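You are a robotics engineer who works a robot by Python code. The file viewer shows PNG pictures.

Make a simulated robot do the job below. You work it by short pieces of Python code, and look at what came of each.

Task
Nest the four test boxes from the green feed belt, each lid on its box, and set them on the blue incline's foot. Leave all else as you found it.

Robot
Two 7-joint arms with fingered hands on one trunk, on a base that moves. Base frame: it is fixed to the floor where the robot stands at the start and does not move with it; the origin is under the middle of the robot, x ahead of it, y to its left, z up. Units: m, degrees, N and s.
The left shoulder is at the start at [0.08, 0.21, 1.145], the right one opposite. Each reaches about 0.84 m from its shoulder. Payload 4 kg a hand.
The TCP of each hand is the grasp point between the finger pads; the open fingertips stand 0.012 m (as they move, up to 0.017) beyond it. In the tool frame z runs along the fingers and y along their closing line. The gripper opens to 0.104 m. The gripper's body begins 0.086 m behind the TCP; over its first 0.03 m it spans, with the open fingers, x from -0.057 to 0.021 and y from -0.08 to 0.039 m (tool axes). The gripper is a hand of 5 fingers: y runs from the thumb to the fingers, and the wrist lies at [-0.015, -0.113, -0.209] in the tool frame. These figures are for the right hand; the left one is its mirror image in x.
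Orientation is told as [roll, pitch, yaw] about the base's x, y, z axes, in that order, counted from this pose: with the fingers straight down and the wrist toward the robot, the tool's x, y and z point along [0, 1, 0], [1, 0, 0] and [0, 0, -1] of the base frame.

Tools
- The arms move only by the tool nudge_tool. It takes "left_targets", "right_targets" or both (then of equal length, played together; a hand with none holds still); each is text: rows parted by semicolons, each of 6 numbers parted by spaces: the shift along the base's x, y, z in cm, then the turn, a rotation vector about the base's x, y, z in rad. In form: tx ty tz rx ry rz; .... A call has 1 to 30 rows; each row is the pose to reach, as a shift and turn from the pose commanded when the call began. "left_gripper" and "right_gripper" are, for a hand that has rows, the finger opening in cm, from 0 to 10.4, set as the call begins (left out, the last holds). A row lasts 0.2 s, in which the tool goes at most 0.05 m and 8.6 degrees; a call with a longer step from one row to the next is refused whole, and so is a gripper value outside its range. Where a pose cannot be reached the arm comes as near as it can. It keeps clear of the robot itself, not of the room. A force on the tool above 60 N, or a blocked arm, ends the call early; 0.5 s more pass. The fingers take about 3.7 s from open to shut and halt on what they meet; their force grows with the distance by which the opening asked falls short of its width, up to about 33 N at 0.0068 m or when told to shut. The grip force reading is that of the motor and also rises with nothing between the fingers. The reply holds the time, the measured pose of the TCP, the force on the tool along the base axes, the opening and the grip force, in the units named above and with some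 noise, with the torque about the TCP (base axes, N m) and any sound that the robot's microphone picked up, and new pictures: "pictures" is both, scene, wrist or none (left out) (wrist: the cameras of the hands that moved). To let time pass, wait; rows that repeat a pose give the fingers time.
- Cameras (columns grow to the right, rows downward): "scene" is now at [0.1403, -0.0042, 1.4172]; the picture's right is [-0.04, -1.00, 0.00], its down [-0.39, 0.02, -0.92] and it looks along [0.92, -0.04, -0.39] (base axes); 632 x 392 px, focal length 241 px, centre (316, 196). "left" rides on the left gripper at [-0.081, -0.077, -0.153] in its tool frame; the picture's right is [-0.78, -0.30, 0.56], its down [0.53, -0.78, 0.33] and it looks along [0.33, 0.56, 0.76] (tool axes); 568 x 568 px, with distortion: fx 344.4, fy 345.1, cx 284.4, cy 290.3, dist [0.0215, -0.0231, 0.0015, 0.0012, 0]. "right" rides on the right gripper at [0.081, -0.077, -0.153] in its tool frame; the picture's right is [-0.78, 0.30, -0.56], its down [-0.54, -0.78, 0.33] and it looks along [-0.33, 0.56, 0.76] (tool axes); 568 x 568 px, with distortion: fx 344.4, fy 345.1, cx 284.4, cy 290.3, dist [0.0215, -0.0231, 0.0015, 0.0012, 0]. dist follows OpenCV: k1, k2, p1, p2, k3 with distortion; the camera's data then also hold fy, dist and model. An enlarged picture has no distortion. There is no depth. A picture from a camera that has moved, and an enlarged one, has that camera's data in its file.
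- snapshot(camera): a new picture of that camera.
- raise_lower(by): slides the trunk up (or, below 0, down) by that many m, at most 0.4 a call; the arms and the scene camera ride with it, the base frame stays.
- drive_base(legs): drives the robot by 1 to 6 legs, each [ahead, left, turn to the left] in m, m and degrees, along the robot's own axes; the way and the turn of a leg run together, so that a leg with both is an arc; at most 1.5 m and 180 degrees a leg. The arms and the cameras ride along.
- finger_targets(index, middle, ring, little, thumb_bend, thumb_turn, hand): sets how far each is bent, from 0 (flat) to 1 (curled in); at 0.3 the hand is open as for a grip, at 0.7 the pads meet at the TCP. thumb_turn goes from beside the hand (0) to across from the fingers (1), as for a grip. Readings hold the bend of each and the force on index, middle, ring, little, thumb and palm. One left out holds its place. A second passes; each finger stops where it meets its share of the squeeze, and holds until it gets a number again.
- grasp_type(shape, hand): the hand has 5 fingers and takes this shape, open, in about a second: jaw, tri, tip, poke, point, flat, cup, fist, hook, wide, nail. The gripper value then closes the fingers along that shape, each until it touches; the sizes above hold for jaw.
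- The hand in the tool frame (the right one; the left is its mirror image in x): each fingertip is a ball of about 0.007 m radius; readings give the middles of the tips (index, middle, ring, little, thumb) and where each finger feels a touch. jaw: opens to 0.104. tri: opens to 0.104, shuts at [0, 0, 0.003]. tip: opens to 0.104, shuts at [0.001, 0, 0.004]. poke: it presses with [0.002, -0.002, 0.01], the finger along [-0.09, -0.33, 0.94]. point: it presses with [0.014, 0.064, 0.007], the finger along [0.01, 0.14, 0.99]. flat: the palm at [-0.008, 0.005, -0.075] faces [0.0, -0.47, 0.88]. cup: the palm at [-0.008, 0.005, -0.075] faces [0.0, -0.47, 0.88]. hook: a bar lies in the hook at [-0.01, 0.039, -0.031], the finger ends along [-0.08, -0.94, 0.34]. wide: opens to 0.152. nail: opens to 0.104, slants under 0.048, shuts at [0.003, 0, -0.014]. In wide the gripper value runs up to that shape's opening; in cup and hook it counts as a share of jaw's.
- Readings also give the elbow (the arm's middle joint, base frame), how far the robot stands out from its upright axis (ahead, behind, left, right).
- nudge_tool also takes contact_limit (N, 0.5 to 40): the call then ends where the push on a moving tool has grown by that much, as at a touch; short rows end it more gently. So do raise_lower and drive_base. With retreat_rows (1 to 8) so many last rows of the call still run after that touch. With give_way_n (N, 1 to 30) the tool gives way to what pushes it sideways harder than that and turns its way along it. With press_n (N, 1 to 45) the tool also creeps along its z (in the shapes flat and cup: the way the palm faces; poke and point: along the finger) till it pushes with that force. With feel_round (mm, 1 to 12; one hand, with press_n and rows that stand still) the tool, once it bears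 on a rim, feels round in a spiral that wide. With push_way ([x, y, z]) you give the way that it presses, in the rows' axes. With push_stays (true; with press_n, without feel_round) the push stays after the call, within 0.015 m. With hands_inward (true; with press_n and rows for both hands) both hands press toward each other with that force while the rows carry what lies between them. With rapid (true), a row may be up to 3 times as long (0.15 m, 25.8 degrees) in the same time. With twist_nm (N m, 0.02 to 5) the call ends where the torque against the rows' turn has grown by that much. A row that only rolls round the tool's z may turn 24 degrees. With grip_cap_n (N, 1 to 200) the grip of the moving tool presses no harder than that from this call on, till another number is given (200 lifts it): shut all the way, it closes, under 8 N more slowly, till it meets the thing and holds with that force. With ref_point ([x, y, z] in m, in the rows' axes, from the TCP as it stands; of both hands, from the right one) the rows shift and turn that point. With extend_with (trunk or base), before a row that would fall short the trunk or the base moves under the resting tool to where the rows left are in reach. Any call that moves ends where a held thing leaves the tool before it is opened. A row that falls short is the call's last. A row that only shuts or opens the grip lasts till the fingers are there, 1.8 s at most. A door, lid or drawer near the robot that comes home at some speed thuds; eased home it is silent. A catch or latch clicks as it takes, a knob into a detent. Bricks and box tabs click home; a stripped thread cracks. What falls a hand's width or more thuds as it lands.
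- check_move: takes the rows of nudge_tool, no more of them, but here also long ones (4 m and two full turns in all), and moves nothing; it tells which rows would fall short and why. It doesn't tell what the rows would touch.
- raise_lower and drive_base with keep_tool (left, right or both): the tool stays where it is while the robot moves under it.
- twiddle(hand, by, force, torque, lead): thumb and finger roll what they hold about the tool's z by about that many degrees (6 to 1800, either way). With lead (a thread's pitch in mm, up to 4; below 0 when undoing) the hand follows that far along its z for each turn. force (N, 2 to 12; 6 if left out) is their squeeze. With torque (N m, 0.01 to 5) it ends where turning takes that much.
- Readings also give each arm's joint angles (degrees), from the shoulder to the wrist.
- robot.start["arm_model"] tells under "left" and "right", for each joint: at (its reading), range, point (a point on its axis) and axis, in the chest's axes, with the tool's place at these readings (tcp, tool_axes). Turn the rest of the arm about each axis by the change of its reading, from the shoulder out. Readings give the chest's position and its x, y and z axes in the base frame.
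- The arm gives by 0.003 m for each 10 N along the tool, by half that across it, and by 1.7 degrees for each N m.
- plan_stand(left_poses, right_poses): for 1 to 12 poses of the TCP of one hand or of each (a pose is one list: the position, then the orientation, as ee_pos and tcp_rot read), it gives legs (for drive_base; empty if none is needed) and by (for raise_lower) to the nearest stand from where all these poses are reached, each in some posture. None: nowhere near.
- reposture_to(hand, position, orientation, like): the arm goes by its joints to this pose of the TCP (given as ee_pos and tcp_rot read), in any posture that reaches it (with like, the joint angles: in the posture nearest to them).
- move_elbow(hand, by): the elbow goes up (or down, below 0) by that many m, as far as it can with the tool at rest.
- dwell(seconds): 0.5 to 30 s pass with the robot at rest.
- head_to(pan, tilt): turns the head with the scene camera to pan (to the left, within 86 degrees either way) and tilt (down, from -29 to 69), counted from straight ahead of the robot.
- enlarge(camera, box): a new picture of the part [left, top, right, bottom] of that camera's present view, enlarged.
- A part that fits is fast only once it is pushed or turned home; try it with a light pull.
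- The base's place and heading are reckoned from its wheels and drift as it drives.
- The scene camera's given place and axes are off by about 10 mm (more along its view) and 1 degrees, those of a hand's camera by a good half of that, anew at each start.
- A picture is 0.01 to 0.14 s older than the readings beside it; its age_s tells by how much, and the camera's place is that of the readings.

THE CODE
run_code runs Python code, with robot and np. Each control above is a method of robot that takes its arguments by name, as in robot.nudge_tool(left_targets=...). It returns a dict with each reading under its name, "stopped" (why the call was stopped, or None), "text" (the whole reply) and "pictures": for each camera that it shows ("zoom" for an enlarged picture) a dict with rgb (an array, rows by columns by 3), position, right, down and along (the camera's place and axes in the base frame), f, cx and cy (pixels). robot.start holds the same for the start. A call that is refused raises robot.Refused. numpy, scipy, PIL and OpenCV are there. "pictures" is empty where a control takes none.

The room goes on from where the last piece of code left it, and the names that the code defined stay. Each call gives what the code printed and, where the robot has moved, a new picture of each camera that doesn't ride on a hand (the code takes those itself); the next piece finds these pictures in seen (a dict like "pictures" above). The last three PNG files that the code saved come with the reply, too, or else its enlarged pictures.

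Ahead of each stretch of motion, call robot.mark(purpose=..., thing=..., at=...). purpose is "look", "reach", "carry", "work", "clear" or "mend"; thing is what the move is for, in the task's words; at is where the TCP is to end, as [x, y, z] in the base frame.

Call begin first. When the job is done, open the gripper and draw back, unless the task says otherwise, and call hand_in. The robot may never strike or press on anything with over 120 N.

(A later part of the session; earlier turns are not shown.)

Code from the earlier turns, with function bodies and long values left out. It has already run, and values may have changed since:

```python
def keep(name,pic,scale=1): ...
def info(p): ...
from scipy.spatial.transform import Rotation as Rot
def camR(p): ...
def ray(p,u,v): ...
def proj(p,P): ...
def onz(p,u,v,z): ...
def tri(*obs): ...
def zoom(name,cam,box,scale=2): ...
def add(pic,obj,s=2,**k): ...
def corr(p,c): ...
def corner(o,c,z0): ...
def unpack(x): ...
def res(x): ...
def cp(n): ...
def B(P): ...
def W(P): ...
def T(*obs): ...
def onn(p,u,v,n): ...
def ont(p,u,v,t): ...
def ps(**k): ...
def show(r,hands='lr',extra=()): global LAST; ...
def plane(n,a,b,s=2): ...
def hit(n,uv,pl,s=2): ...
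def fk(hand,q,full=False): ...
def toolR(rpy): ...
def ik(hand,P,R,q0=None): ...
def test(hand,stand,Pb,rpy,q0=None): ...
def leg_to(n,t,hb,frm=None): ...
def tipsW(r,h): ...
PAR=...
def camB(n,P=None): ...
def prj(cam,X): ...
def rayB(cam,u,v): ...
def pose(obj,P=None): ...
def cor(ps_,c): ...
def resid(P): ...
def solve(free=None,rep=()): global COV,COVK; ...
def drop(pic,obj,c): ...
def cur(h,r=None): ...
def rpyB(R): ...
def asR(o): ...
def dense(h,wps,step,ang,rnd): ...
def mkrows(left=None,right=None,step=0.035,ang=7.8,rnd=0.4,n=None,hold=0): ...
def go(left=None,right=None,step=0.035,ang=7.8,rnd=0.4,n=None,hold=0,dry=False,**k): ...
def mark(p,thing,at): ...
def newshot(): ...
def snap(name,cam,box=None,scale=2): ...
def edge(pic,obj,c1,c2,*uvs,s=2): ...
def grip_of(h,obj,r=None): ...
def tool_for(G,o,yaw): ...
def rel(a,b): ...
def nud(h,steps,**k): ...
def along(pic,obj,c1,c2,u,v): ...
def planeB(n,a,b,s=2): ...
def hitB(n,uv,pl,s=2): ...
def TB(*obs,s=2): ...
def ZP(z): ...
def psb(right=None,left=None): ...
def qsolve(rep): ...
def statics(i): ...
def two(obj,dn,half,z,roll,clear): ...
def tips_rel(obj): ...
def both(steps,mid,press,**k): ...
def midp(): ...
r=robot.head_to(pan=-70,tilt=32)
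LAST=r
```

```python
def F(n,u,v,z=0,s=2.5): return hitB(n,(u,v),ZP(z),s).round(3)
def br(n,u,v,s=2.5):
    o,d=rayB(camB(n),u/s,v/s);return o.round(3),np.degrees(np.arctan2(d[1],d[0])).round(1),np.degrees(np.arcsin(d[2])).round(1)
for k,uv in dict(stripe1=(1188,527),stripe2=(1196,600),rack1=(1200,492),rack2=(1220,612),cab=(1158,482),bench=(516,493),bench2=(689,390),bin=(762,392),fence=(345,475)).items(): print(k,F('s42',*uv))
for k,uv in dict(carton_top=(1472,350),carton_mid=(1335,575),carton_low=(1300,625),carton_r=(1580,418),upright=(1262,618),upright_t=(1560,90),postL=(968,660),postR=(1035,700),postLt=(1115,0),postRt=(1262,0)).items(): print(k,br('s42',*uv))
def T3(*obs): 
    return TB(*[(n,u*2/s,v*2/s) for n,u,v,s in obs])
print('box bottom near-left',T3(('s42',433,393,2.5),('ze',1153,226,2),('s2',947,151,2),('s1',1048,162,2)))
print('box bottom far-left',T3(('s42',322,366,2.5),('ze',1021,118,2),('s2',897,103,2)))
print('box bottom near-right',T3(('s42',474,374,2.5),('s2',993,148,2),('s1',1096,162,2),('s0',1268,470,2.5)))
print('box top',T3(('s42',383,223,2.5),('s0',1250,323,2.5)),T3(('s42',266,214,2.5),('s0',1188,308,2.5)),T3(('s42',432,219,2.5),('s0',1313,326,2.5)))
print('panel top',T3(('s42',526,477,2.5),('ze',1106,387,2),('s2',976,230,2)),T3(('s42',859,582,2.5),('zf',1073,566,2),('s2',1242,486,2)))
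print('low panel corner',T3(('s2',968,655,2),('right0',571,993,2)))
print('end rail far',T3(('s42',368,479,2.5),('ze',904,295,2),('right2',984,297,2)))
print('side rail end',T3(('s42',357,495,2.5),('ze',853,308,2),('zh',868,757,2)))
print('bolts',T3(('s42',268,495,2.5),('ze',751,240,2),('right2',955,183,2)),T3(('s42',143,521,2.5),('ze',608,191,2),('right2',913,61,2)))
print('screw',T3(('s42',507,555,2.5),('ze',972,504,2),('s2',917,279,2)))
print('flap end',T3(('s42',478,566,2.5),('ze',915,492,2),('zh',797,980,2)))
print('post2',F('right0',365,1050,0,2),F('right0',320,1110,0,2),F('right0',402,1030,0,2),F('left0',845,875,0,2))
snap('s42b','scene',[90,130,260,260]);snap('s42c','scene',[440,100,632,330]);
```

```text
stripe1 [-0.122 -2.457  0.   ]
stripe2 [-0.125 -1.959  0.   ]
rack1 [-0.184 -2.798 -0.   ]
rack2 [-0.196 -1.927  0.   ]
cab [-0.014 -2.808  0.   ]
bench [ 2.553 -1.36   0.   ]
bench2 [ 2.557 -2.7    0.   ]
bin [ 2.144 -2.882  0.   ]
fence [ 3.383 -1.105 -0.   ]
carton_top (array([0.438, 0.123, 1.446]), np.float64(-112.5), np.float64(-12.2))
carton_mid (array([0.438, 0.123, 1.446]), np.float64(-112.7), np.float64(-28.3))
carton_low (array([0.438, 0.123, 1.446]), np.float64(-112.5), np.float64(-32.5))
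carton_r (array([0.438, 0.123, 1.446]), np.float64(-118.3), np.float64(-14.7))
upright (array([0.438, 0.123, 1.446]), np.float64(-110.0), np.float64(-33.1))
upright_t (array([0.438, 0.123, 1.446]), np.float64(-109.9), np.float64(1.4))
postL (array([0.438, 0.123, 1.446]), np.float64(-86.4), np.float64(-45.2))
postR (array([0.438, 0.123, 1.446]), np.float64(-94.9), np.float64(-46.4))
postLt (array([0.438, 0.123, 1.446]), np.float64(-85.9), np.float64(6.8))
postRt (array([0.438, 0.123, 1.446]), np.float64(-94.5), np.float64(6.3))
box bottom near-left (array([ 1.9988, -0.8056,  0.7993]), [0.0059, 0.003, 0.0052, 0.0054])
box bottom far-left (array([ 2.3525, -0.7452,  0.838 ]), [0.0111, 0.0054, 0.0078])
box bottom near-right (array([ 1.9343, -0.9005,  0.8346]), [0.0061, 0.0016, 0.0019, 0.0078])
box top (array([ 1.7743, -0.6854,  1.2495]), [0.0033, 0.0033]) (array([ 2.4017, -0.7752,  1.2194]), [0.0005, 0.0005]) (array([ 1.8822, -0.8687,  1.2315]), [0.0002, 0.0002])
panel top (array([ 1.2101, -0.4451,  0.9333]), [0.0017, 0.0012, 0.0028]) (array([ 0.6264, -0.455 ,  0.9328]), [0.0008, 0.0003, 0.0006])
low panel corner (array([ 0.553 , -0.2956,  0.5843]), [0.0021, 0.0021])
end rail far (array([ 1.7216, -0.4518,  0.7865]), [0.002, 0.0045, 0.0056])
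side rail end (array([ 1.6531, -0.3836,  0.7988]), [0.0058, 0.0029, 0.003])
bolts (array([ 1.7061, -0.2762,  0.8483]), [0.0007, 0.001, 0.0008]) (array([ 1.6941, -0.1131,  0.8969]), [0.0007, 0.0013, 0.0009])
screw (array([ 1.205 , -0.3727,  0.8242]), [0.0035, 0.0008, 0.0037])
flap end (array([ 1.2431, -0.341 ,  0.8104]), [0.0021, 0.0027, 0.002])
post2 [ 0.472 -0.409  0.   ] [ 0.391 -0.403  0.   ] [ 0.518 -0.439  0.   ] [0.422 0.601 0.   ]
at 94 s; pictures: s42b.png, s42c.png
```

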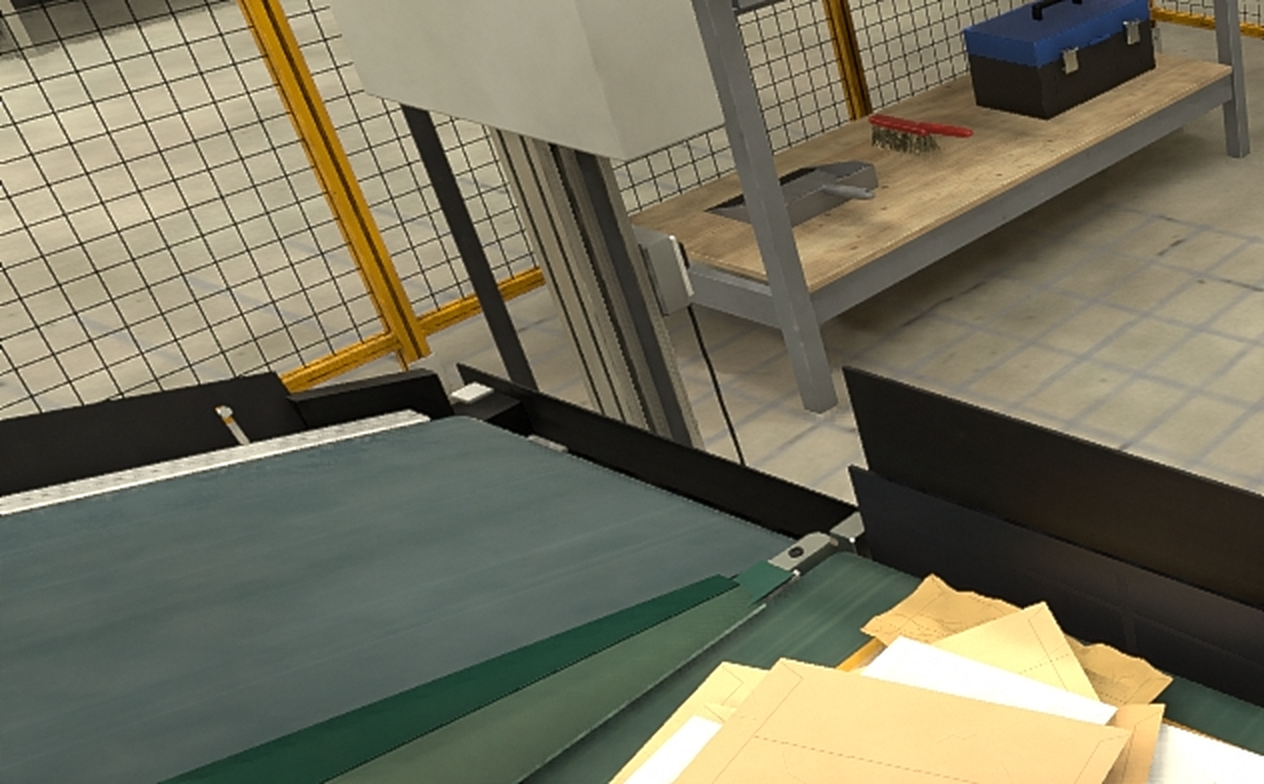

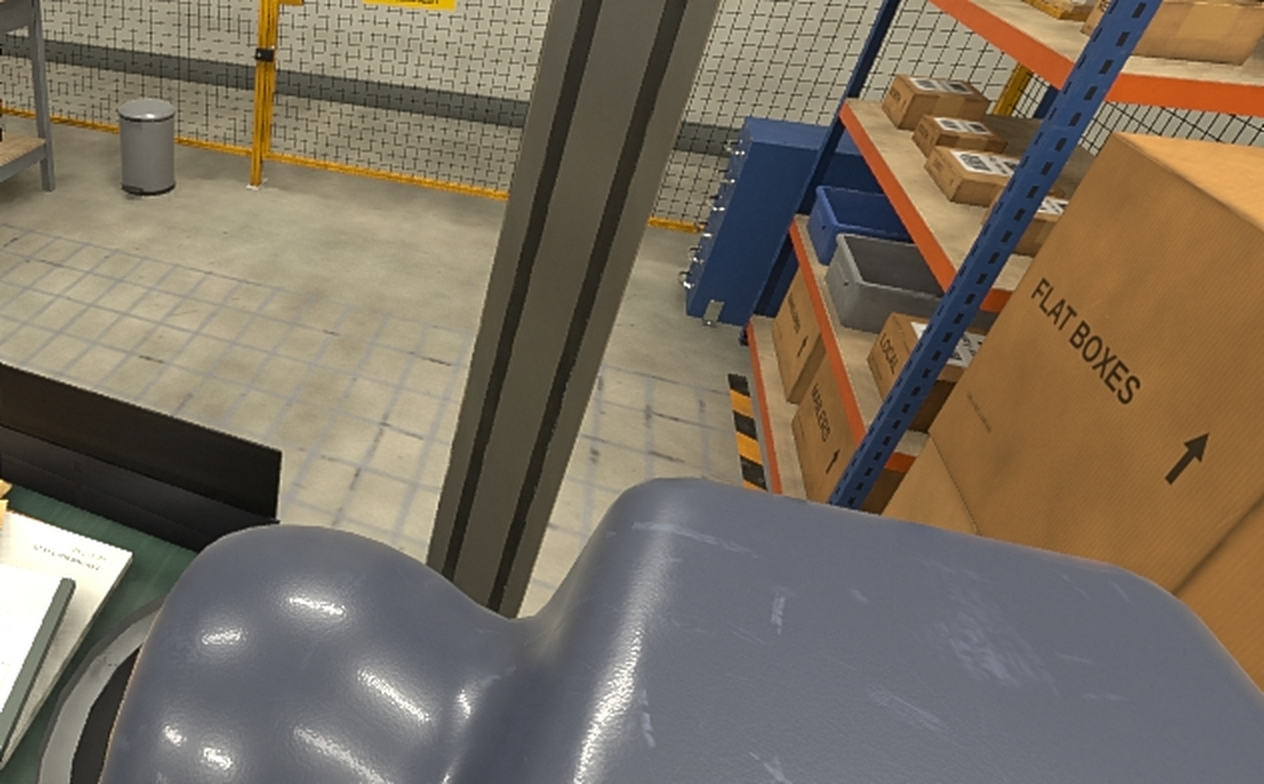

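```python
for uv in[(1117,133),(1264,232),(1264,148),(932,433),(975,530),(1180,590),(1264,495)]: print(uv,br('s42c',*uv,2))
print([F('s42c',*uv,1.12,2) for uv in[(1117,133),(1264,232),(1264,148)]],[F('s42c',*uv,0.632,2) for uv in[(932,433),(975,530)]])
print(hitB('s42c',(1180,590),([-0.14,0,0],np.array([1.,0,0]))))
def probe(n,t,h):
    Rs=Rot.from_euler('z',h,degrees=True).as_matrix();c=np.array([n,t,0]);out={'left':[],'right':[]}
    for hd,s in(('left',1),('right',-1)):
        for a in(0,80):
            d=np.array([np.cos(np.radians(a)),s*np.sin(np.radians(a)),0])
            out[hd].append((c+Rs@(np.array([0.077,s*0.21,0.98])+0.665*d),[0,0,h+s*a]))
    return psb(**out)
for n,t in[(0.1,-0.1),(0.1,-0.3),(0.08,-0.45),(0.0,-0.45),(0.1,-0.6),(0.15,-0.8),(0.3,-1.0)]:
    print(n,t,probe(n,t,-82.8),probe(n,t,7.2),probe(n,t,-172.8))
```

```text
(1117, 133) (array([0.438, 0.123, 1.446]), np.float64(-112.4), np.float64(-12.1))
(1264, 232) (array([0.438, 0.123, 1.446]), np.float64(-118.4), np.float64(-14.8))
(1264, 148) (array([0.438, 0.123, 1.446]), np.float64(-116.8), np.float64(-11.6))
(932, 433) (array([0.438, 0.123, 1.446]), np.float64(-112.5), np.float64(-27.8))
(975, 530) (array([0.438, 0.123, 1.446]), np.float64(-116.4), np.float64(-31.3))
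(1180, 590) (array([0.438, 0.123, 1.446]), np.float64(-123.9), np.float64(-29.7))
(1264, 495) (array([0.438, 0.123, 1.446]), np.float64(-123.7), np.float64(-24.7))
[array([-0.142, -1.283,  1.12 ]), array([-0.15 , -0.965,  1.12 ]), array([-0.277, -1.294,  1.12 ])] [array([-0.154, -1.305,  0.632]), array([-0.157, -1.075,  0.632])]
[-0.14   -0.7391  0.8557]
0.1 -0.1 (array([ 0.103, -0.204]), np.float64(-82.8), 0.0) (array([ 0.243, -0.11 ]), np.float64(22.2), 0.0) None
0.1 -0.3 None None None
0.08 -0.45 (array([ 0.076, -0.585]), np.float64(-82.8), 0.0) None None
0.0 -0.45 (array([-0.008, -0.52 ]), np.float64(-82.8), 0.0) (array([ 0.057, -0.436]), np.float64(7.2), 0.0) None
0.1 -0.6 (array([ 0.095, -0.734]), np.float64(-82.8), 0.0) None None
0.15 -0.8 None (array([ 0.253, -0.789]), np.float64(7.2), 0.0) None
0.3 -1.0 (array([ 0.281, -1.013]), np.float64(-82.8), 0.0) (array([ 0.43 , -0.994]), np.float64(7.2), 0.0) None
at 94 s; pictures: scene
```

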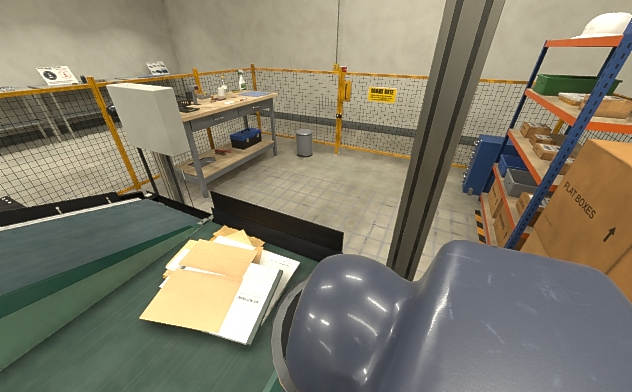

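```python
def two2(obj,lat,z,roll,yaw=1.8,dn=0):
    o,Ro,d=pose(obj);out={}
    for h,s in(('left',1),('right',-1)):
        P=o+Ro@[dn,s*lat,0];P[2]=z;out[h]=(P,Ro@toolR([-s*roll,0,s*yaw]))
    return out
A=two2('L.2',0.113,0.860,14,2.4,-0.008);Bq=two2('L.2',0.113,0.832,24);Cq=two2('L.2',0.1055,0.8245,24)
kw={h:[(*A[h],0.006),(*Bq[h],0.009),(*Cq[h],0.006)] for h in('left','right')}
go(dry=True,**kw)
mark('reach','nested test boxes',Cq['right'][0])
r=go(rnd=0.3,hold=1,**kw);tips_rel('L.2')
snap('r43','right');snap('l43','left');
```

```text
every row is in reach
left fingertips at the last pose, as now bent (base frame): [[0.981, 0.18, 0.823], [0.984, 0.194, 0.816], [0.989, 0.21, 0.813], [0.991, 0.23, 0.822], [0.88, 0.211, 0.82]]
right fingertips at the last pose, as now bent (base frame): [[0.932, -0.012, 0.822], [0.929, -0.025, 0.816], [0.925, -0.042, 0.813], [0.918, -0.061, 0.821], [0.832, 0.01, 0.82]]
t 95.0 stopped: stopped in row 4 (left hand): the held thing left the tool; the commanded pose is now the measured one base [0.3954, 0.1067, -7.9] chest [0.3978, 0.1103, 1.1858]
left B [0.8421 0.4414 0.8514] rot [-17.5, -0.3, -12.0] F [-0.5 -0.3  0. ] Tq [0.03, 0.0, -0.02] gap 0.0901 gf 0.1 [0.0, 0.1, 0.0, 0.0, 0.1, 0.1]
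   elbow [0.4749 0.4373 0.8918] q [3.0, 17.1, 5.7, 99.9, 20.3, -82.4, -3.9]
   tips [[-0.0059, 0.0517, 0.0041], [0.0117, 0.0526, 0.0039], [0.0276, 0.0537, 0.0001], [0.0415, 0.0509, -0.0166], [-0.0002, -0.0526, 0.003]] [0.35, 0.35, 0.35, 0.37, 0.35, 0.98]
right B [0.8461 0.22   0.8515] rot [17.5, -0.1, -16.2] F [-0.7  0.8  0.3] Tq [-0.02, -0.01, -0.03] gap 0.0928 gf 0.0 [0.0, 0.0, 0.1, 0.0, 0.1, 0.0]
   elbow [0.5028 0.0301 0.8895] q [-17.2, 12.4, -2.0, 105.5, -3.7, -77.5, 33.1]
   tips [[0.0061, 0.051, 0.0039], [-0.0106, 0.0514, 0.004], [-0.028, 0.0536, 0.0001], [-0.0425, 0.0511, -0.0166], [-0.0001, -0.0527, 0.0027]] [0.36, 0.36, 0.35, 0.37, 0.33, 0.98]
  + left joints allow a turn about the tool's z of [180.0, -200.0]
  + right joints allow a turn about the tool's z of [180.0, -220.0]
  + stopped in row 4 (left hand) the held thing left the tool; the commanded pose is now the measured one
left [[47.0, 106.5, -13.6], [47.3, 123.4, -18.7], [47.8, 139.8, -19.9], [44.3, 157.9, -8.1], [-57.5, 108.5, -14.8]]
right [[46.4, -104.8, -13.5], [46.2, -120.7, -18.6], [47.8, -138.5, -20.1], [44.6, -157.3, -8.5], [-57.5, -107.3, -14.4]]
at 95 s; pictures: scene, r43.png, l43.png
```

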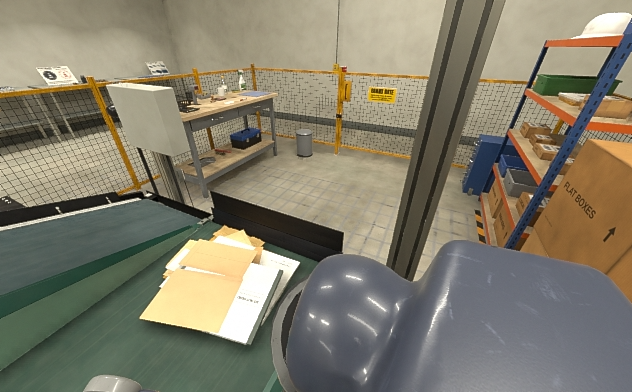

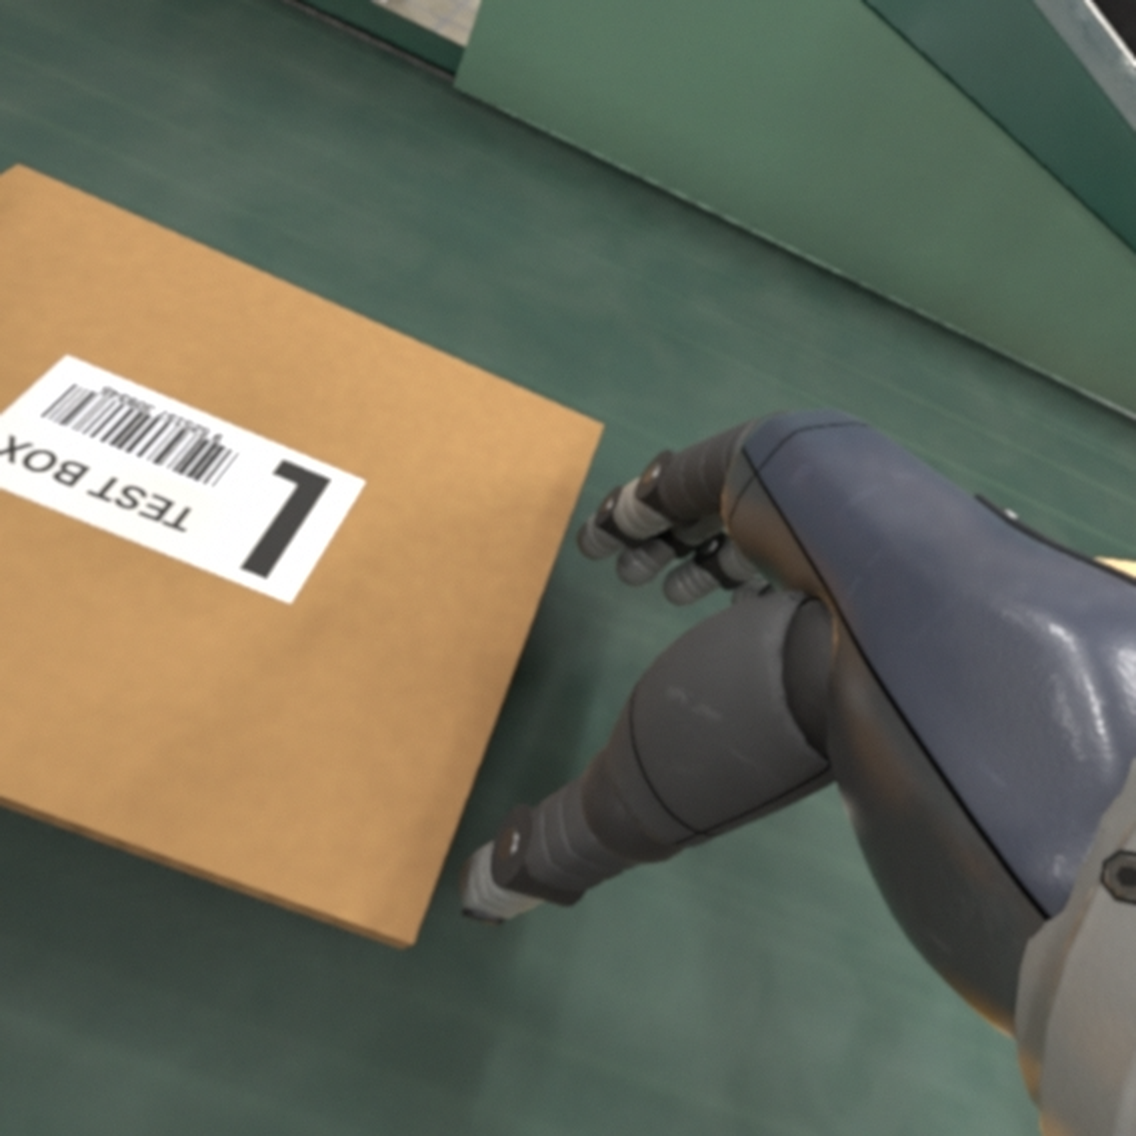

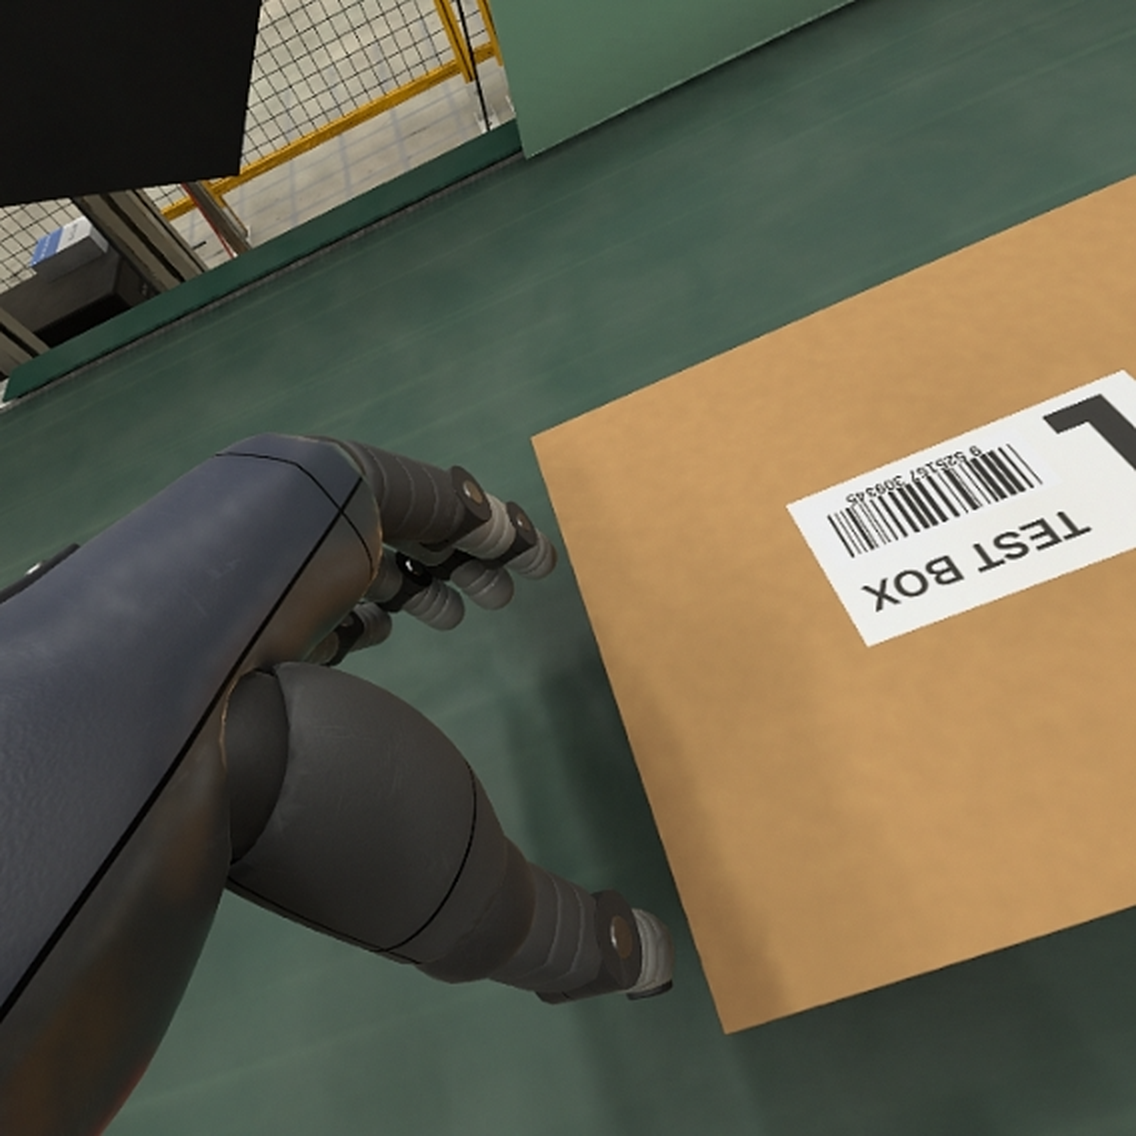

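```python
print(Bq,Cq)
print(cur('left'),cur('right'))
print(LAST['text'] if 'text' in LAST else LAST.keys())
```

```text
{'left': (array([0.847, 0.443, 0.832]), array([[-0.0447,  0.9988,  0.0199],
       [ 0.9124,  0.049 , -0.4062],
       [-0.4067,  0.    , -0.9135]])), 'right': (array([0.851, 0.217, 0.832]), array([[ 0.0126,  0.9999,  0.0056],
       [ 0.9135, -0.0138,  0.4067],
       [ 0.4067,  0.    , -0.9135]]))} {'left': (array([0.8471, 0.4355, 0.8245]), array([[-0.0447,  0.9988,  0.0199],
       [ 0.9124,  0.049 , -0.4062],
       [-0.4067,  0.    , -0.9135]])), 'right': (array([0.8509, 0.2245, 0.8245]), array([[ 0.0126,  0.9999,  0.0056],
       [ 0.9135, -0.0138,  0.4067],
       [ 0.4067,  0.    , -0.9135]]))}
(array([0.8421, 0.4414, 0.8514]), array([[-0.05  ,  0.9985,  0.0212],
       [ 0.9524,  0.0541, -0.3   ],
       [-0.3007,  0.0052, -0.9537]])) (array([0.8461, 0.22  , 0.8515]), array([[ 0.0178,  0.9998,  0.0074],
       [ 0.9536, -0.0192,  0.3006],
       [ 0.3007,  0.0017, -0.9537]]))
clock: 95.0
left_ee_pos: [0.928, 0.2068, 0.8514]
left_tcp_rot: [-17.5, -0.3, -12.0]
left_ft_force: [-0.6, -0.2, 0.0]
left_wrist_torque: [0.03, 0.0, -0.02]
left_finger_gap: 0.0901
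left_finger_force: 0.1
left_shape: wide
left_bend: [0.35, 0.35, 0.35, 0.37, 0.35, 0.98]
left_finger forces: [0.0, 0.1, 0.0, 0.0, 0.1, 0.1]
left_fingertips: [[-0.0059, 0.0517, 0.0041], [0.0117, 0.0526, 0.0039], [0.0276, 0.0537, 0.0001], [0.0415, 0.0509, -0.0166], [-0.0002, -0.0526, 0.003]]
left_joint angles: [3.0, 17.1, 5.7, 99.9, 20.3, -82.4, -3.9]
left_elbow: [0.5724, 0.2985, 0.8918]
right_ee_pos: [0.8742, -0.008, 0.8515]
right_tcp_rot: [17.5, -0.1, -16.2]
right_ft_force: [-0.5, 1.0, 0.3]
right_wrist_torque: [-0.02, -0.01, -0.03]
right_finger_gap: 0.0928
right_finger_force: 0.0
right_shape: wide
right_bend: [0.36, 0.36, 0.35, 0.37, 0.33, 0.98]
right_finger forces: [0.0, 0.0, 0.1, 0.0, 0.1, 0.0]
right_fingertips: [[0.0061, 0.051, 0.0039], [-0.0106, 0.0514, 0.004], [-0.028, 0.0536, 0.0001], [-0.0425, 0.0511, -0.0166], [-0.0001, -0.0527, 0.0027]]
right_joint angles: [-17.2, 12.4, -2.0, 105.5, -3.7, -77.5, 33.1]
right_elbow: [0.4933, -0.1019, 0.8895]
left joints allow a turn about the tool's z of: [180.0, -200.0]
right joints allow a turn about the tool's z of: [180.0, -220.0]
trunk travel left (down, up): [-0.561, 0.279]
robot x, y, heading: [0.3954, 0.1067, -7.9]
stands out: [0.591, 0.27, 0.304, 0.29]
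chest position: [0.3978, 0.1103, 1.1858]
chest axes: [[0.9909, -0.1349, -0.0021], [0.1349, 0.9909, -0.0003], [0.0021, 0.0, 1.0]]
head pan, tilt: [-70.0, 32.0]
stopped in row 4 (left hand): the held thing left the tool; the commanded pose is now the measured one
at 95 s; pictures: none, as the robot has not moved
```

```python
mark('reach','nested test boxes',Cq['right'][0])
r=go(left=[(*Bq['left'],0.009),(*Cq['left'],0.006)],right=[(*Bq['right'],0.009),(*Cq['right'],0.006)],rnd=0.3,hold=1)
tips_rel('L.2')
snap('g_l','left');snap('g_r','right')
```

```text
t 96.6 stopped: None base [0.3954, 0.1067, -7.9] chest [0.3978, 0.1103, 1.1858]
left B [0.8476 0.4355 0.8248] rot [-23.7, -0.1, -12.2] F [ 0.   0.3 -0.8] Tq [0.0, -0.01, 0.02] gap 0.0901 gf 0.1 [0.0, 0.1, 0.1, 0.0, 0.0, 0.0]
   elbow [0.4654 0.4363 0.8911] q [3.8, 15.5, 7.6, 94.3, 27.2, -77.4, -6.3]
   tips [[-0.0059, 0.0517, 0.0041], [0.0117, 0.0526, 0.0039], [0.0276, 0.0537, 0.0001], [0.0415, 0.0509, -0.0166], [-0.0002, -0.0526, 0.003]] [0.35, 0.35, 0.35, 0.37, 0.35, 0.98]
right B [0.8491 0.2239 0.8236] rot [23.9, 0.1, -16.1] F [-0.4 -1.1  0.1] Tq [0.0, 0.01, 0.03] gap 0.0928 gf 0.1 [0.1, 0.0, 0.1, 0.0, 0.1, 0.1]
   elbow [0.4831 0.018  0.8865] q [-15.4, 8.5, -0.2, 102.1, 3.3, -67.7, 32.0]
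   tips [[0.0061, 0.051, 0.0039], [-0.0106, 0.0514, 0.004], [-0.028, 0.0536, 0.0001], [-0.0425, 0.0511, -0.0166], [-0.0001, -0.0527, 0.0027]] [0.36, 0.36, 0.35, 0.37, 0.33, 0.98]
  + left joints allow a turn about the tool's z of [160.0, -190.0]
  + right joints allow a turn about the tool's z of [180.0, -210.0]
left [[52.4, 100.2, -39.6], [52.7, 116.4, -46.5], [53.3, 132.5, -49.4], [49.9, 151.9, -39.7], [-52.1, 102.4, -41.1]]
right [[49.4, -100.7, -40.7], [49.3, -115.9, -47.6], [50.9, -133.5, -51.1], [47.7, -153.4, -41.7], [-54.4, -103.2, -42.0]]
at 97 s; pictures: scene, g_l.png, g_r.png
```

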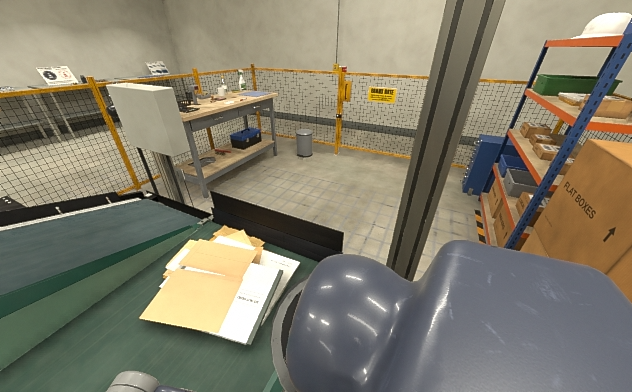

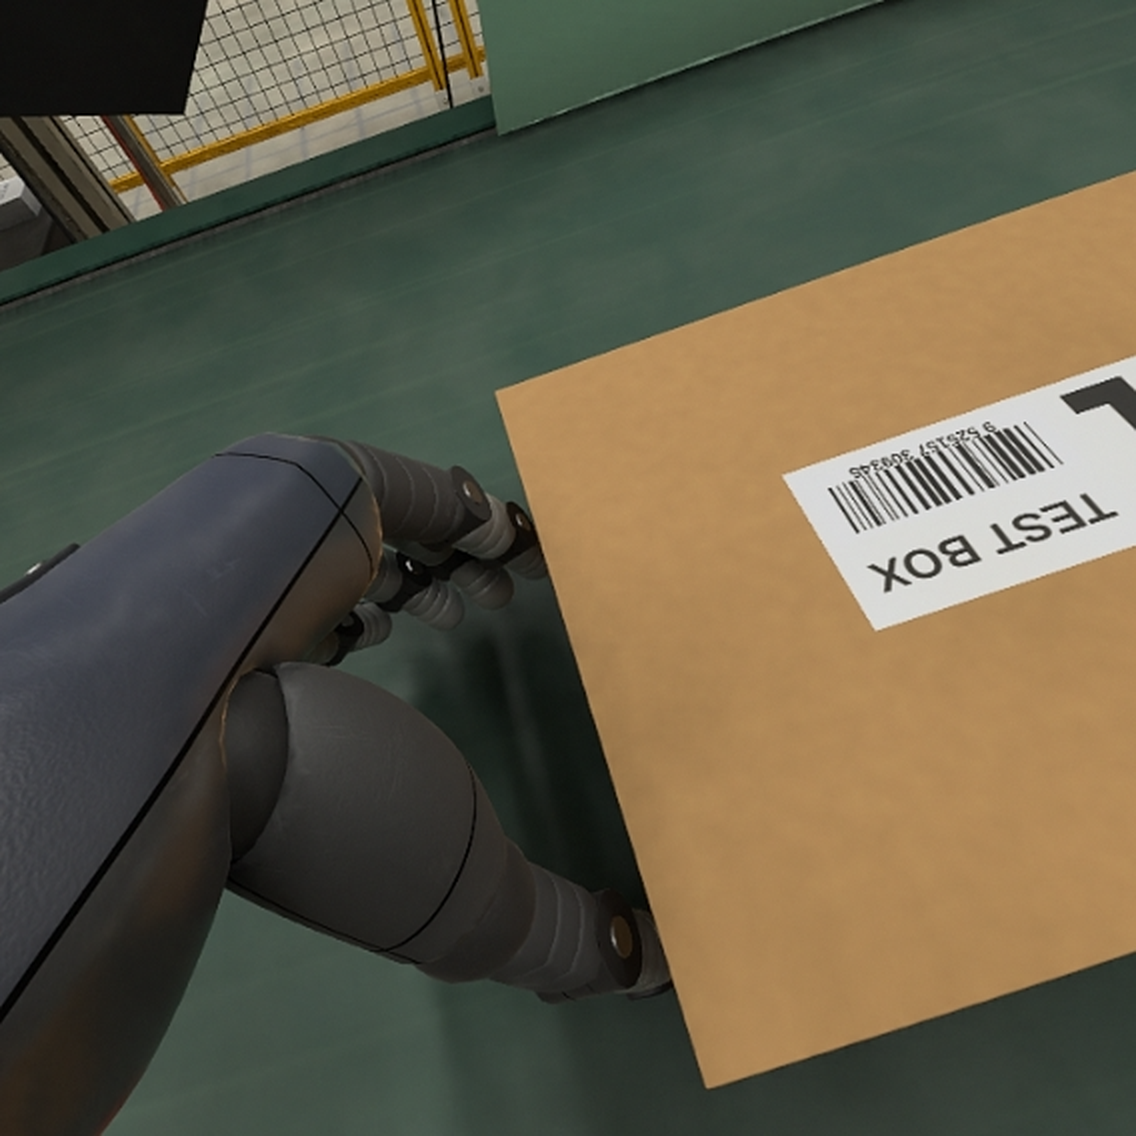

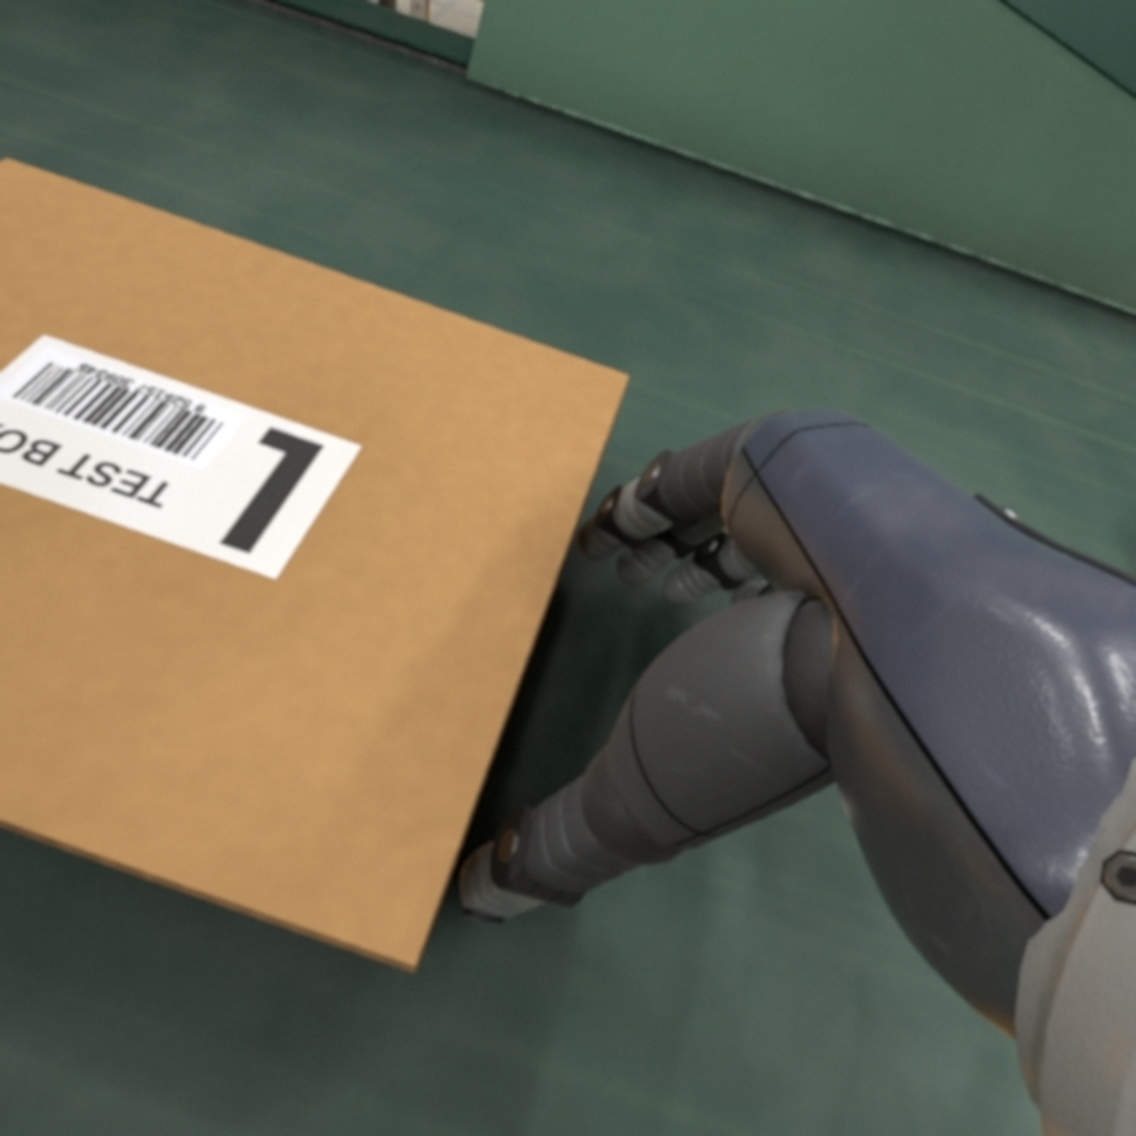

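```python
r=both([[0,0,0]]*7, midp(), 10)
tips_rel('L.2')
for h in('left','right'): print(h,{k:v for k,v in r.items() if k.startswith(h) and 'touch' in k})
print(r['text'][-500:])
```

```text
t 98.5 stopped: None base [0.3953, 0.1067, -7.9] chest [0.3963, 0.1099, 1.1858]
left B [0.8478 0.4255 0.8263] rot [-23.5, -0.3, -11.4] F [-0.   9.6  0.1] Tq [-0.01, 0.04, 0.16] gap 0.0923 gf 1.3 [6.1, 0.0, 0.0, 0.0, 3.2, 0.0]
   elbow [0.4657 0.4339 0.8914] q [2.4, 14.8, 6.8, 95.4, 25.7, -76.4, -3.7]
   tips [[-0.003, 0.0519, 0.0037], [0.0117, 0.0526, 0.0039], [0.0276, 0.0537, 0.0001], [0.0415, 0.0509, -0.0166], [0.0029, -0.0531, 0.0019]] [0.35, 0.35, 0.35, 0.37, 0.34, 0.99]
right B [0.8512 0.2339 0.8255] rot [23.7, 0.1, -16.8] F [-0.3 -9.5  1.9] Tq [0.0, -0.04, -0.16] gap 0.0924 gf 0.5 [6.1, 0.0, 0.1, 0.0, 2.8, 0.1]
   elbow [0.4875 0.02   0.8875] q [-16.8, 9.4, -1.0, 101.2, 1.2, -67.6, 34.8]
   tips [[0.0034, 0.0508, 0.0042], [-0.0106, 0.0514, 0.004], [-0.028, 0.0536, 0.0001], [-0.0425, 0.0511, -0.0166], [-0.0027, -0.0542, 0.0034]] [0.36, 0.36, 0.35, 0.37, 0.33, 0.99]
  + left_mean force [1.02, 6.16, 0.26]
  + left_touch [[-0.0073, 0.0536, 0.0081], None, None, None, [-0.0027, -0.0533, 0.0066]]
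  + right_mean force [-1.54, -5.28, 1.34]
  + right_touch [[0.0063, 0.0549, 0.0079], None, None, None, [0.0033, -0.0538, 0.0067]]
  + left joints allow a turn about the tool's z of [170.0, -190.0]
  + right joints allow a turn about the tool's z of [180.0, -210.0]
left [[52.6, 93.7, -38.8], [52.7, 107.1, -44.8], [53.0, 123.2, -47.7], [49.3, 142.5, -37.9], [-52.6, 94.9, -40.0]]
right [[51.4, -93.7, -40.2], [51.4, -106.6, -45.7], [52.8, -124.2, -49.1], [49.4, -144.1, -39.6], [-53.7, -94.7, -41.8]]
left {'left_touch': [[-0.0073, 0.0536, 0.0081], None, None, None, [-0.0027, -0.0533, 0.0066]]}
right {'right_touch': [[0.0063, 0.0549, 0.0079], None, None, None, [0.0033, -0.0538, 0.0067]]}
: [-16.8, 9.4, -1.0, 101.2, 1.2, -67.6, 34.8]
right_elbow: [0.4759, -0.1077, 0.8875]
left joints allow a turn about the tool's z of: [170.0, -190.0]
right joints allow a turn about the tool's z of: [180.0, -210.0]
trunk travel left (down, up): [-0.561, 0.279]
robot x, y, heading: [0.3953, 0.1067, -7.9]
stands out: [0.594, 0.27, 0.31, 0.29]
chest position: [0.3963, 0.1099, 1.1858]
chest axes: [[0.9909, -0.1349, -0.0016], [0.1349, 0.9909, -0.0002], [0.0016, 0.0, 1.0]]
head pan, tilt: [-70.0, 32.0]
at 98 s; pictures: scene
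```

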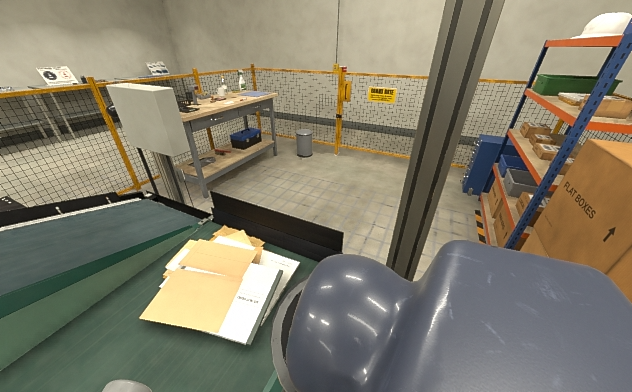

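```python
mark('carry','nested test boxes',[1.55,-0.28,0.85])
r=both([[0,0,2],[0,0,5],[0,0,10],[0,0,17],[0,0,25],[0,0,32],[0,0,36]], midp(), 10)
print(r['text'][-200:])
snap('g_l','left',scale=1.5);snap('g_r','right',scale=1.5)
```

```text
t 100.3 stopped: None base [0.3954, 0.1067, -7.9] chest [0.3989, 0.1096, 1.1845]
left B [0.8492 0.4241 0.8607] rot [-23.5, -0.2, -11.4] F [-0.6  9.3 -2.3] Tq [0.01, 0.03, 0.19] gap 0.0923 gf 0.4 [6.8, 0.0, 0.0, 0.0, 2.9, 0.0]
   elbow [0.4796 0.4394 0.8958] q [2.5, 17.9, 6.6, 99.0, 24.8, -82.5, -0.7]
   tips [[-0.0033, 0.0516, 0.0036], [0.0117, 0.0526, 0.0039], [0.0276, 0.0537, 0.0001], [0.0415, 0.0509, -0.0166], [0.004, -0.0531, 0.0028]] [0.35, 0.35, 0.35, 0.37, 0.34, 1.0]
right B [0.851  0.2347 0.8583] rot [23.5, 0.3, -16.7] F [ 0.  -9.  -2.1] Tq [0.06, 0.01, -0.21] gap 0.0924 gf 0.4 [6.8, 0.0, 0.1, 0.0, 3.1, 0.0]
   elbow [0.5029 0.0279 0.8888] q [-16.9, 12.8, -1.2, 104.9, 0.9, -74.8, 35.3]
   tips [[0.0028, 0.052, 0.0041], [-0.0106, 0.0514, 0.004], [-0.028, 0.0536, 0.0001], [-0.0425, 0.0511, -0.0166], [-0.0042, -0.0529, 0.0032]] [0.36, 0.35, 0.35, 0.37, 0.33, 1.0]
  + left_touch [[-0.0061, 0.0547, 0.0071], None, None, None, [-0.0018, -0.0527, 0.0059]]
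  + right_touch [[0.0063, 0.0542, 0.0072], None, None, None, [0.0016, -0.053, 0.0061]]
  + left joints allow a turn about the tool's z of [170.0, -200.0]
  + right joints allow a turn about the tool's z of [180.0, -210.0]
tands out: [0.595, 0.27, 0.308, 0.29]
chest position: [0.3989, 0.1096, 1.1845]
chest axes: [[0.9909, -0.1349, -0.0025], [0.1349, 0.9909, -0.0003], [0.0025, -0.0001, 1.0]]
head pan, tilt: [-70.0, 32.0]
at 100 s; pictures: scene, g_l.png, g_r.png
```

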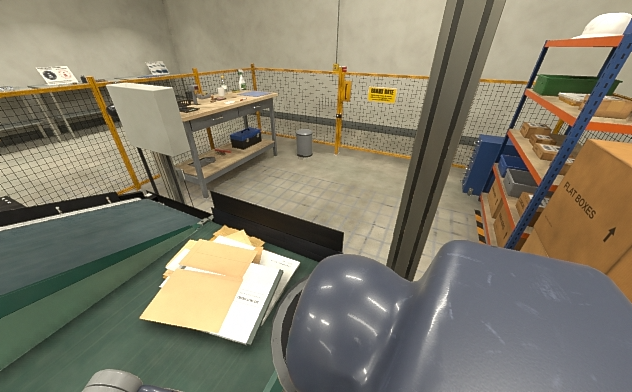

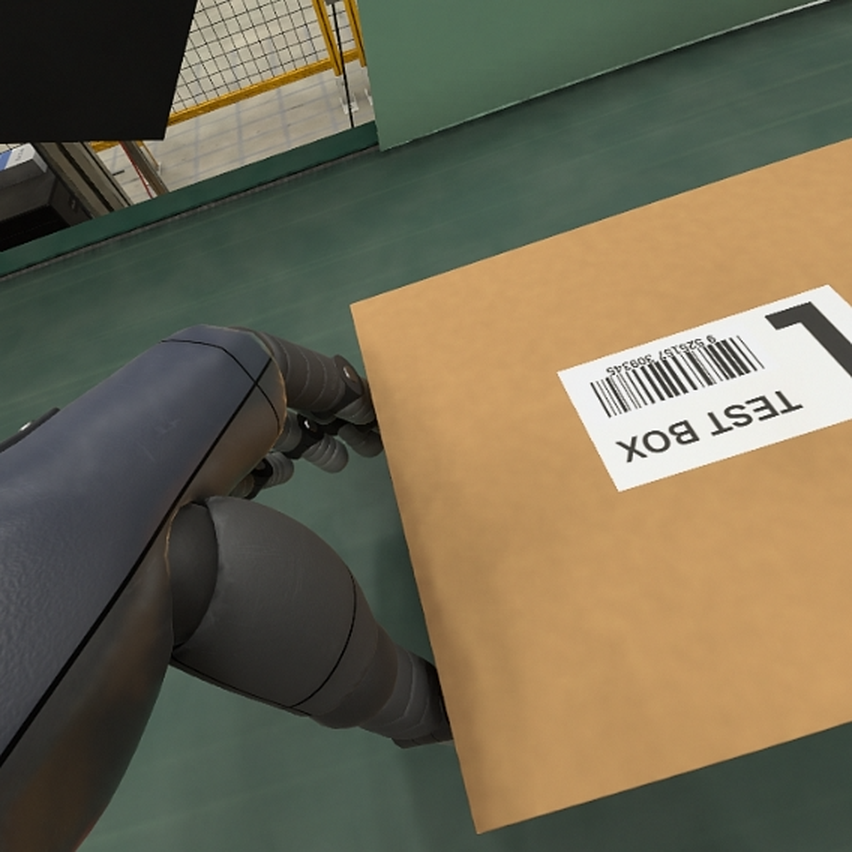

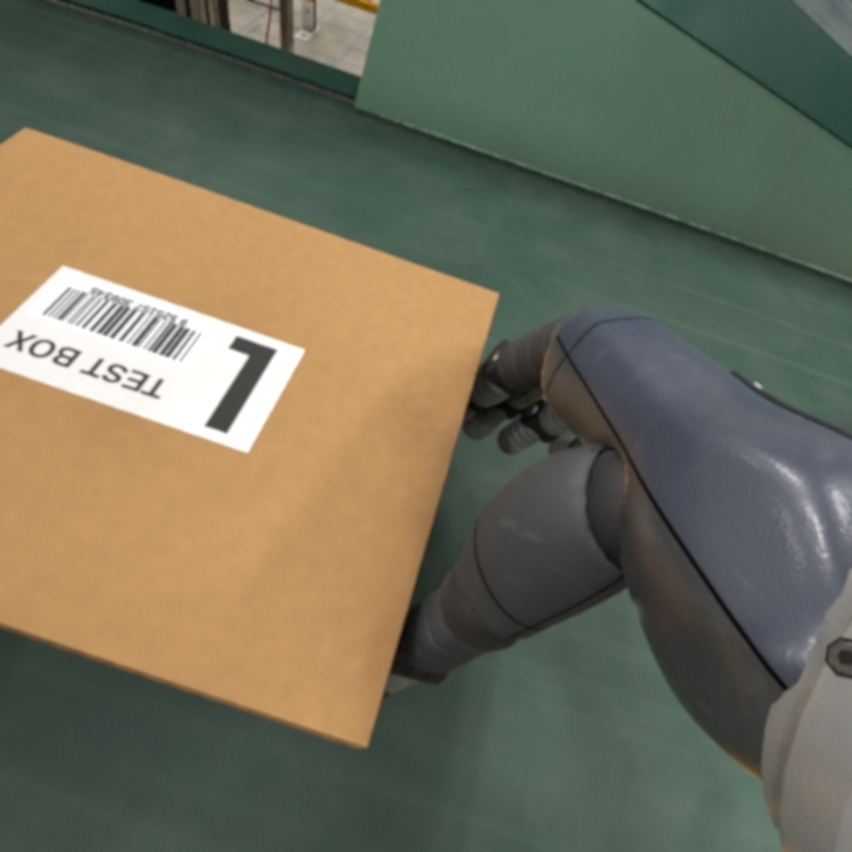

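```python
r=robot.raise_lower(by=0.12);show(r)
snap('c0','scene')
ok=r['stopped'] is None and min(r['left_finger forces'][0],r['right_finger forces'][0])>3 and min(r['left_finger forces'][4],r['right_finger forces'][4])>1.5
if ok:
    leg=leg_to(0.11,0.20,-40);print(leg)
    r=robot.drive_base(legs=[leg]);show(r);print(r['text'][-300:])
    snap('c1','scene')
    snap('g_l','left',scale=1.5)
```

```text
t 102.3 stopped: None base [0.3953, 0.1067, -7.9] chest [0.3999, 0.1104, 1.3062]
left B [0.8481 0.4248 0.979 ] rot [-23.5, -0.3, -11.3] F [-0.2  9.2 -1.6] Tq [-0.04, -0.04, 0.24] gap 0.0923 gf 1.3 [7.1, 0.0, 0.0, 0.0, 2.8, 0.0]
   elbow [0.4767 0.4327 1.013 ] q [2.2, 17.7, 6.9, 99.1, 24.7, -82.3, -0.8]
   tips [[-0.0016, 0.0526, 0.0032], [0.0117, 0.0526, 0.0039], [0.0276, 0.0537, 0.0001], [0.0415, 0.0509, -0.0166], [0.004, -0.0531, 0.0028]] [0.35, 0.35, 0.35, 0.37, 0.34, 1.0]
right B [0.852  0.2353 0.9766] rot [23.4, 0.2, -16.5] F [ 0.3 -9.3 -1.6] Tq [0.01, 0.01, -0.2] gap 0.0924 gf 1.6 [6.9, 0.0, 0.0, 0.0, 3.0, 0.0]
   elbow [0.5047 0.0297 1.0088] q [-17.0, 12.7, -1.0, 104.7, 1.1, -74.5, 34.9]
   tips [[0.0028, 0.052, 0.0041], [-0.0106, 0.0514, 0.004], [-0.028, 0.0536, 0.0001], [-0.0425, 0.0511, -0.0166], [-0.0042, -0.0529, 0.0032]] [0.36, 0.35, 0.35, 0.37, 0.33, 1.0]
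  + left_touch [[-0.0063, 0.0549, 0.0077], None, None, None, [-0.0025, -0.0527, 0.0062]]
  + right_touch [[0.0063, 0.054, 0.0073], None, None, None, [0.0024, -0.0528, 0.0055]]
[-0.2389, -0.0768, -47.2]
t 104.8 stopped: None base [0.1618, 0.1684, -54.2] chest [0.1597, 0.1654, 1.3051]
left B [ 0.6072 -0.0056  0.9815] rot [-23.4, -0.1, -57.8] F [ 6.3  7.2 -1.1] Tq [-0.03, 0.0, 0.22] gap 0.0923 gf 1.5 [6.9, 0.0, 0.0, 0.1, 3.0, 0.1]
   elbow [0.3626 0.2696 1.0149] q [2.2, 18.1, 6.9, 98.7, 24.6, -82.5, -0.8]
   tips [[-0.0016, 0.0526, 0.0032], [0.0117, 0.0526, 0.0039], [0.0276, 0.0537, 0.0001], [0.0415, 0.0509, -0.0166], [0.004, -0.0531, 0.0028]] [0.35, 0.35, 0.35, 0.37, 0.34, 1.0]
right B [ 0.4723 -0.1388  0.9785] rot [23.6, 0.1, -62.9] F [-7.5 -7.1 -1.3] Tq [0.05, -0.05, -0.24] gap 0.0923 gf 0.9 [7.4, 0.1, 0.0, 0.0, 2.7, 0.0]
   elbow [ 0.0861 -0.025   1.0104] q [-17.0, 12.9, -1.0, 104.7, 1.1, -74.6, 34.9]
   tips [[0.0028, 0.052, 0.0041], [-0.0106, 0.0514, 0.004], [-0.028, 0.0536, 0.0001], [-0.0425, 0.0511, -0.0166], [-0.0042, -0.0529, 0.0032]] [0.36, 0.35, 0.35, 0.37, 0.33, 0.99]
  + left_touch [[-0.0061, 0.0553, 0.0068], None, None, None, [-0.0022, -0.0532, 0.0061]]
  + right_touch [[0.0048, 0.0538, 0.0069], None, None, None, [0.0023, -0.0534, 0.0059]]
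, 1.0104]
trunk travel left (down, up): [-0.681, 0.159]
robot x, y, heading: [0.1618, 0.1684, -54.2]
stands out: [0.594, 0.27, 0.306, 0.292]
chest position: [0.1597, 0.1654, 1.3051]
chest axes: [[0.586, -0.8103, -0.0008], [0.8103, 0.586, 0.001], [-0.0003, -0.0012, 1.0]]
head pan, tilt: [-70.1, 32.0]
at 105 s; pictures: scene, c0.png, c1.png, g_l.png
```

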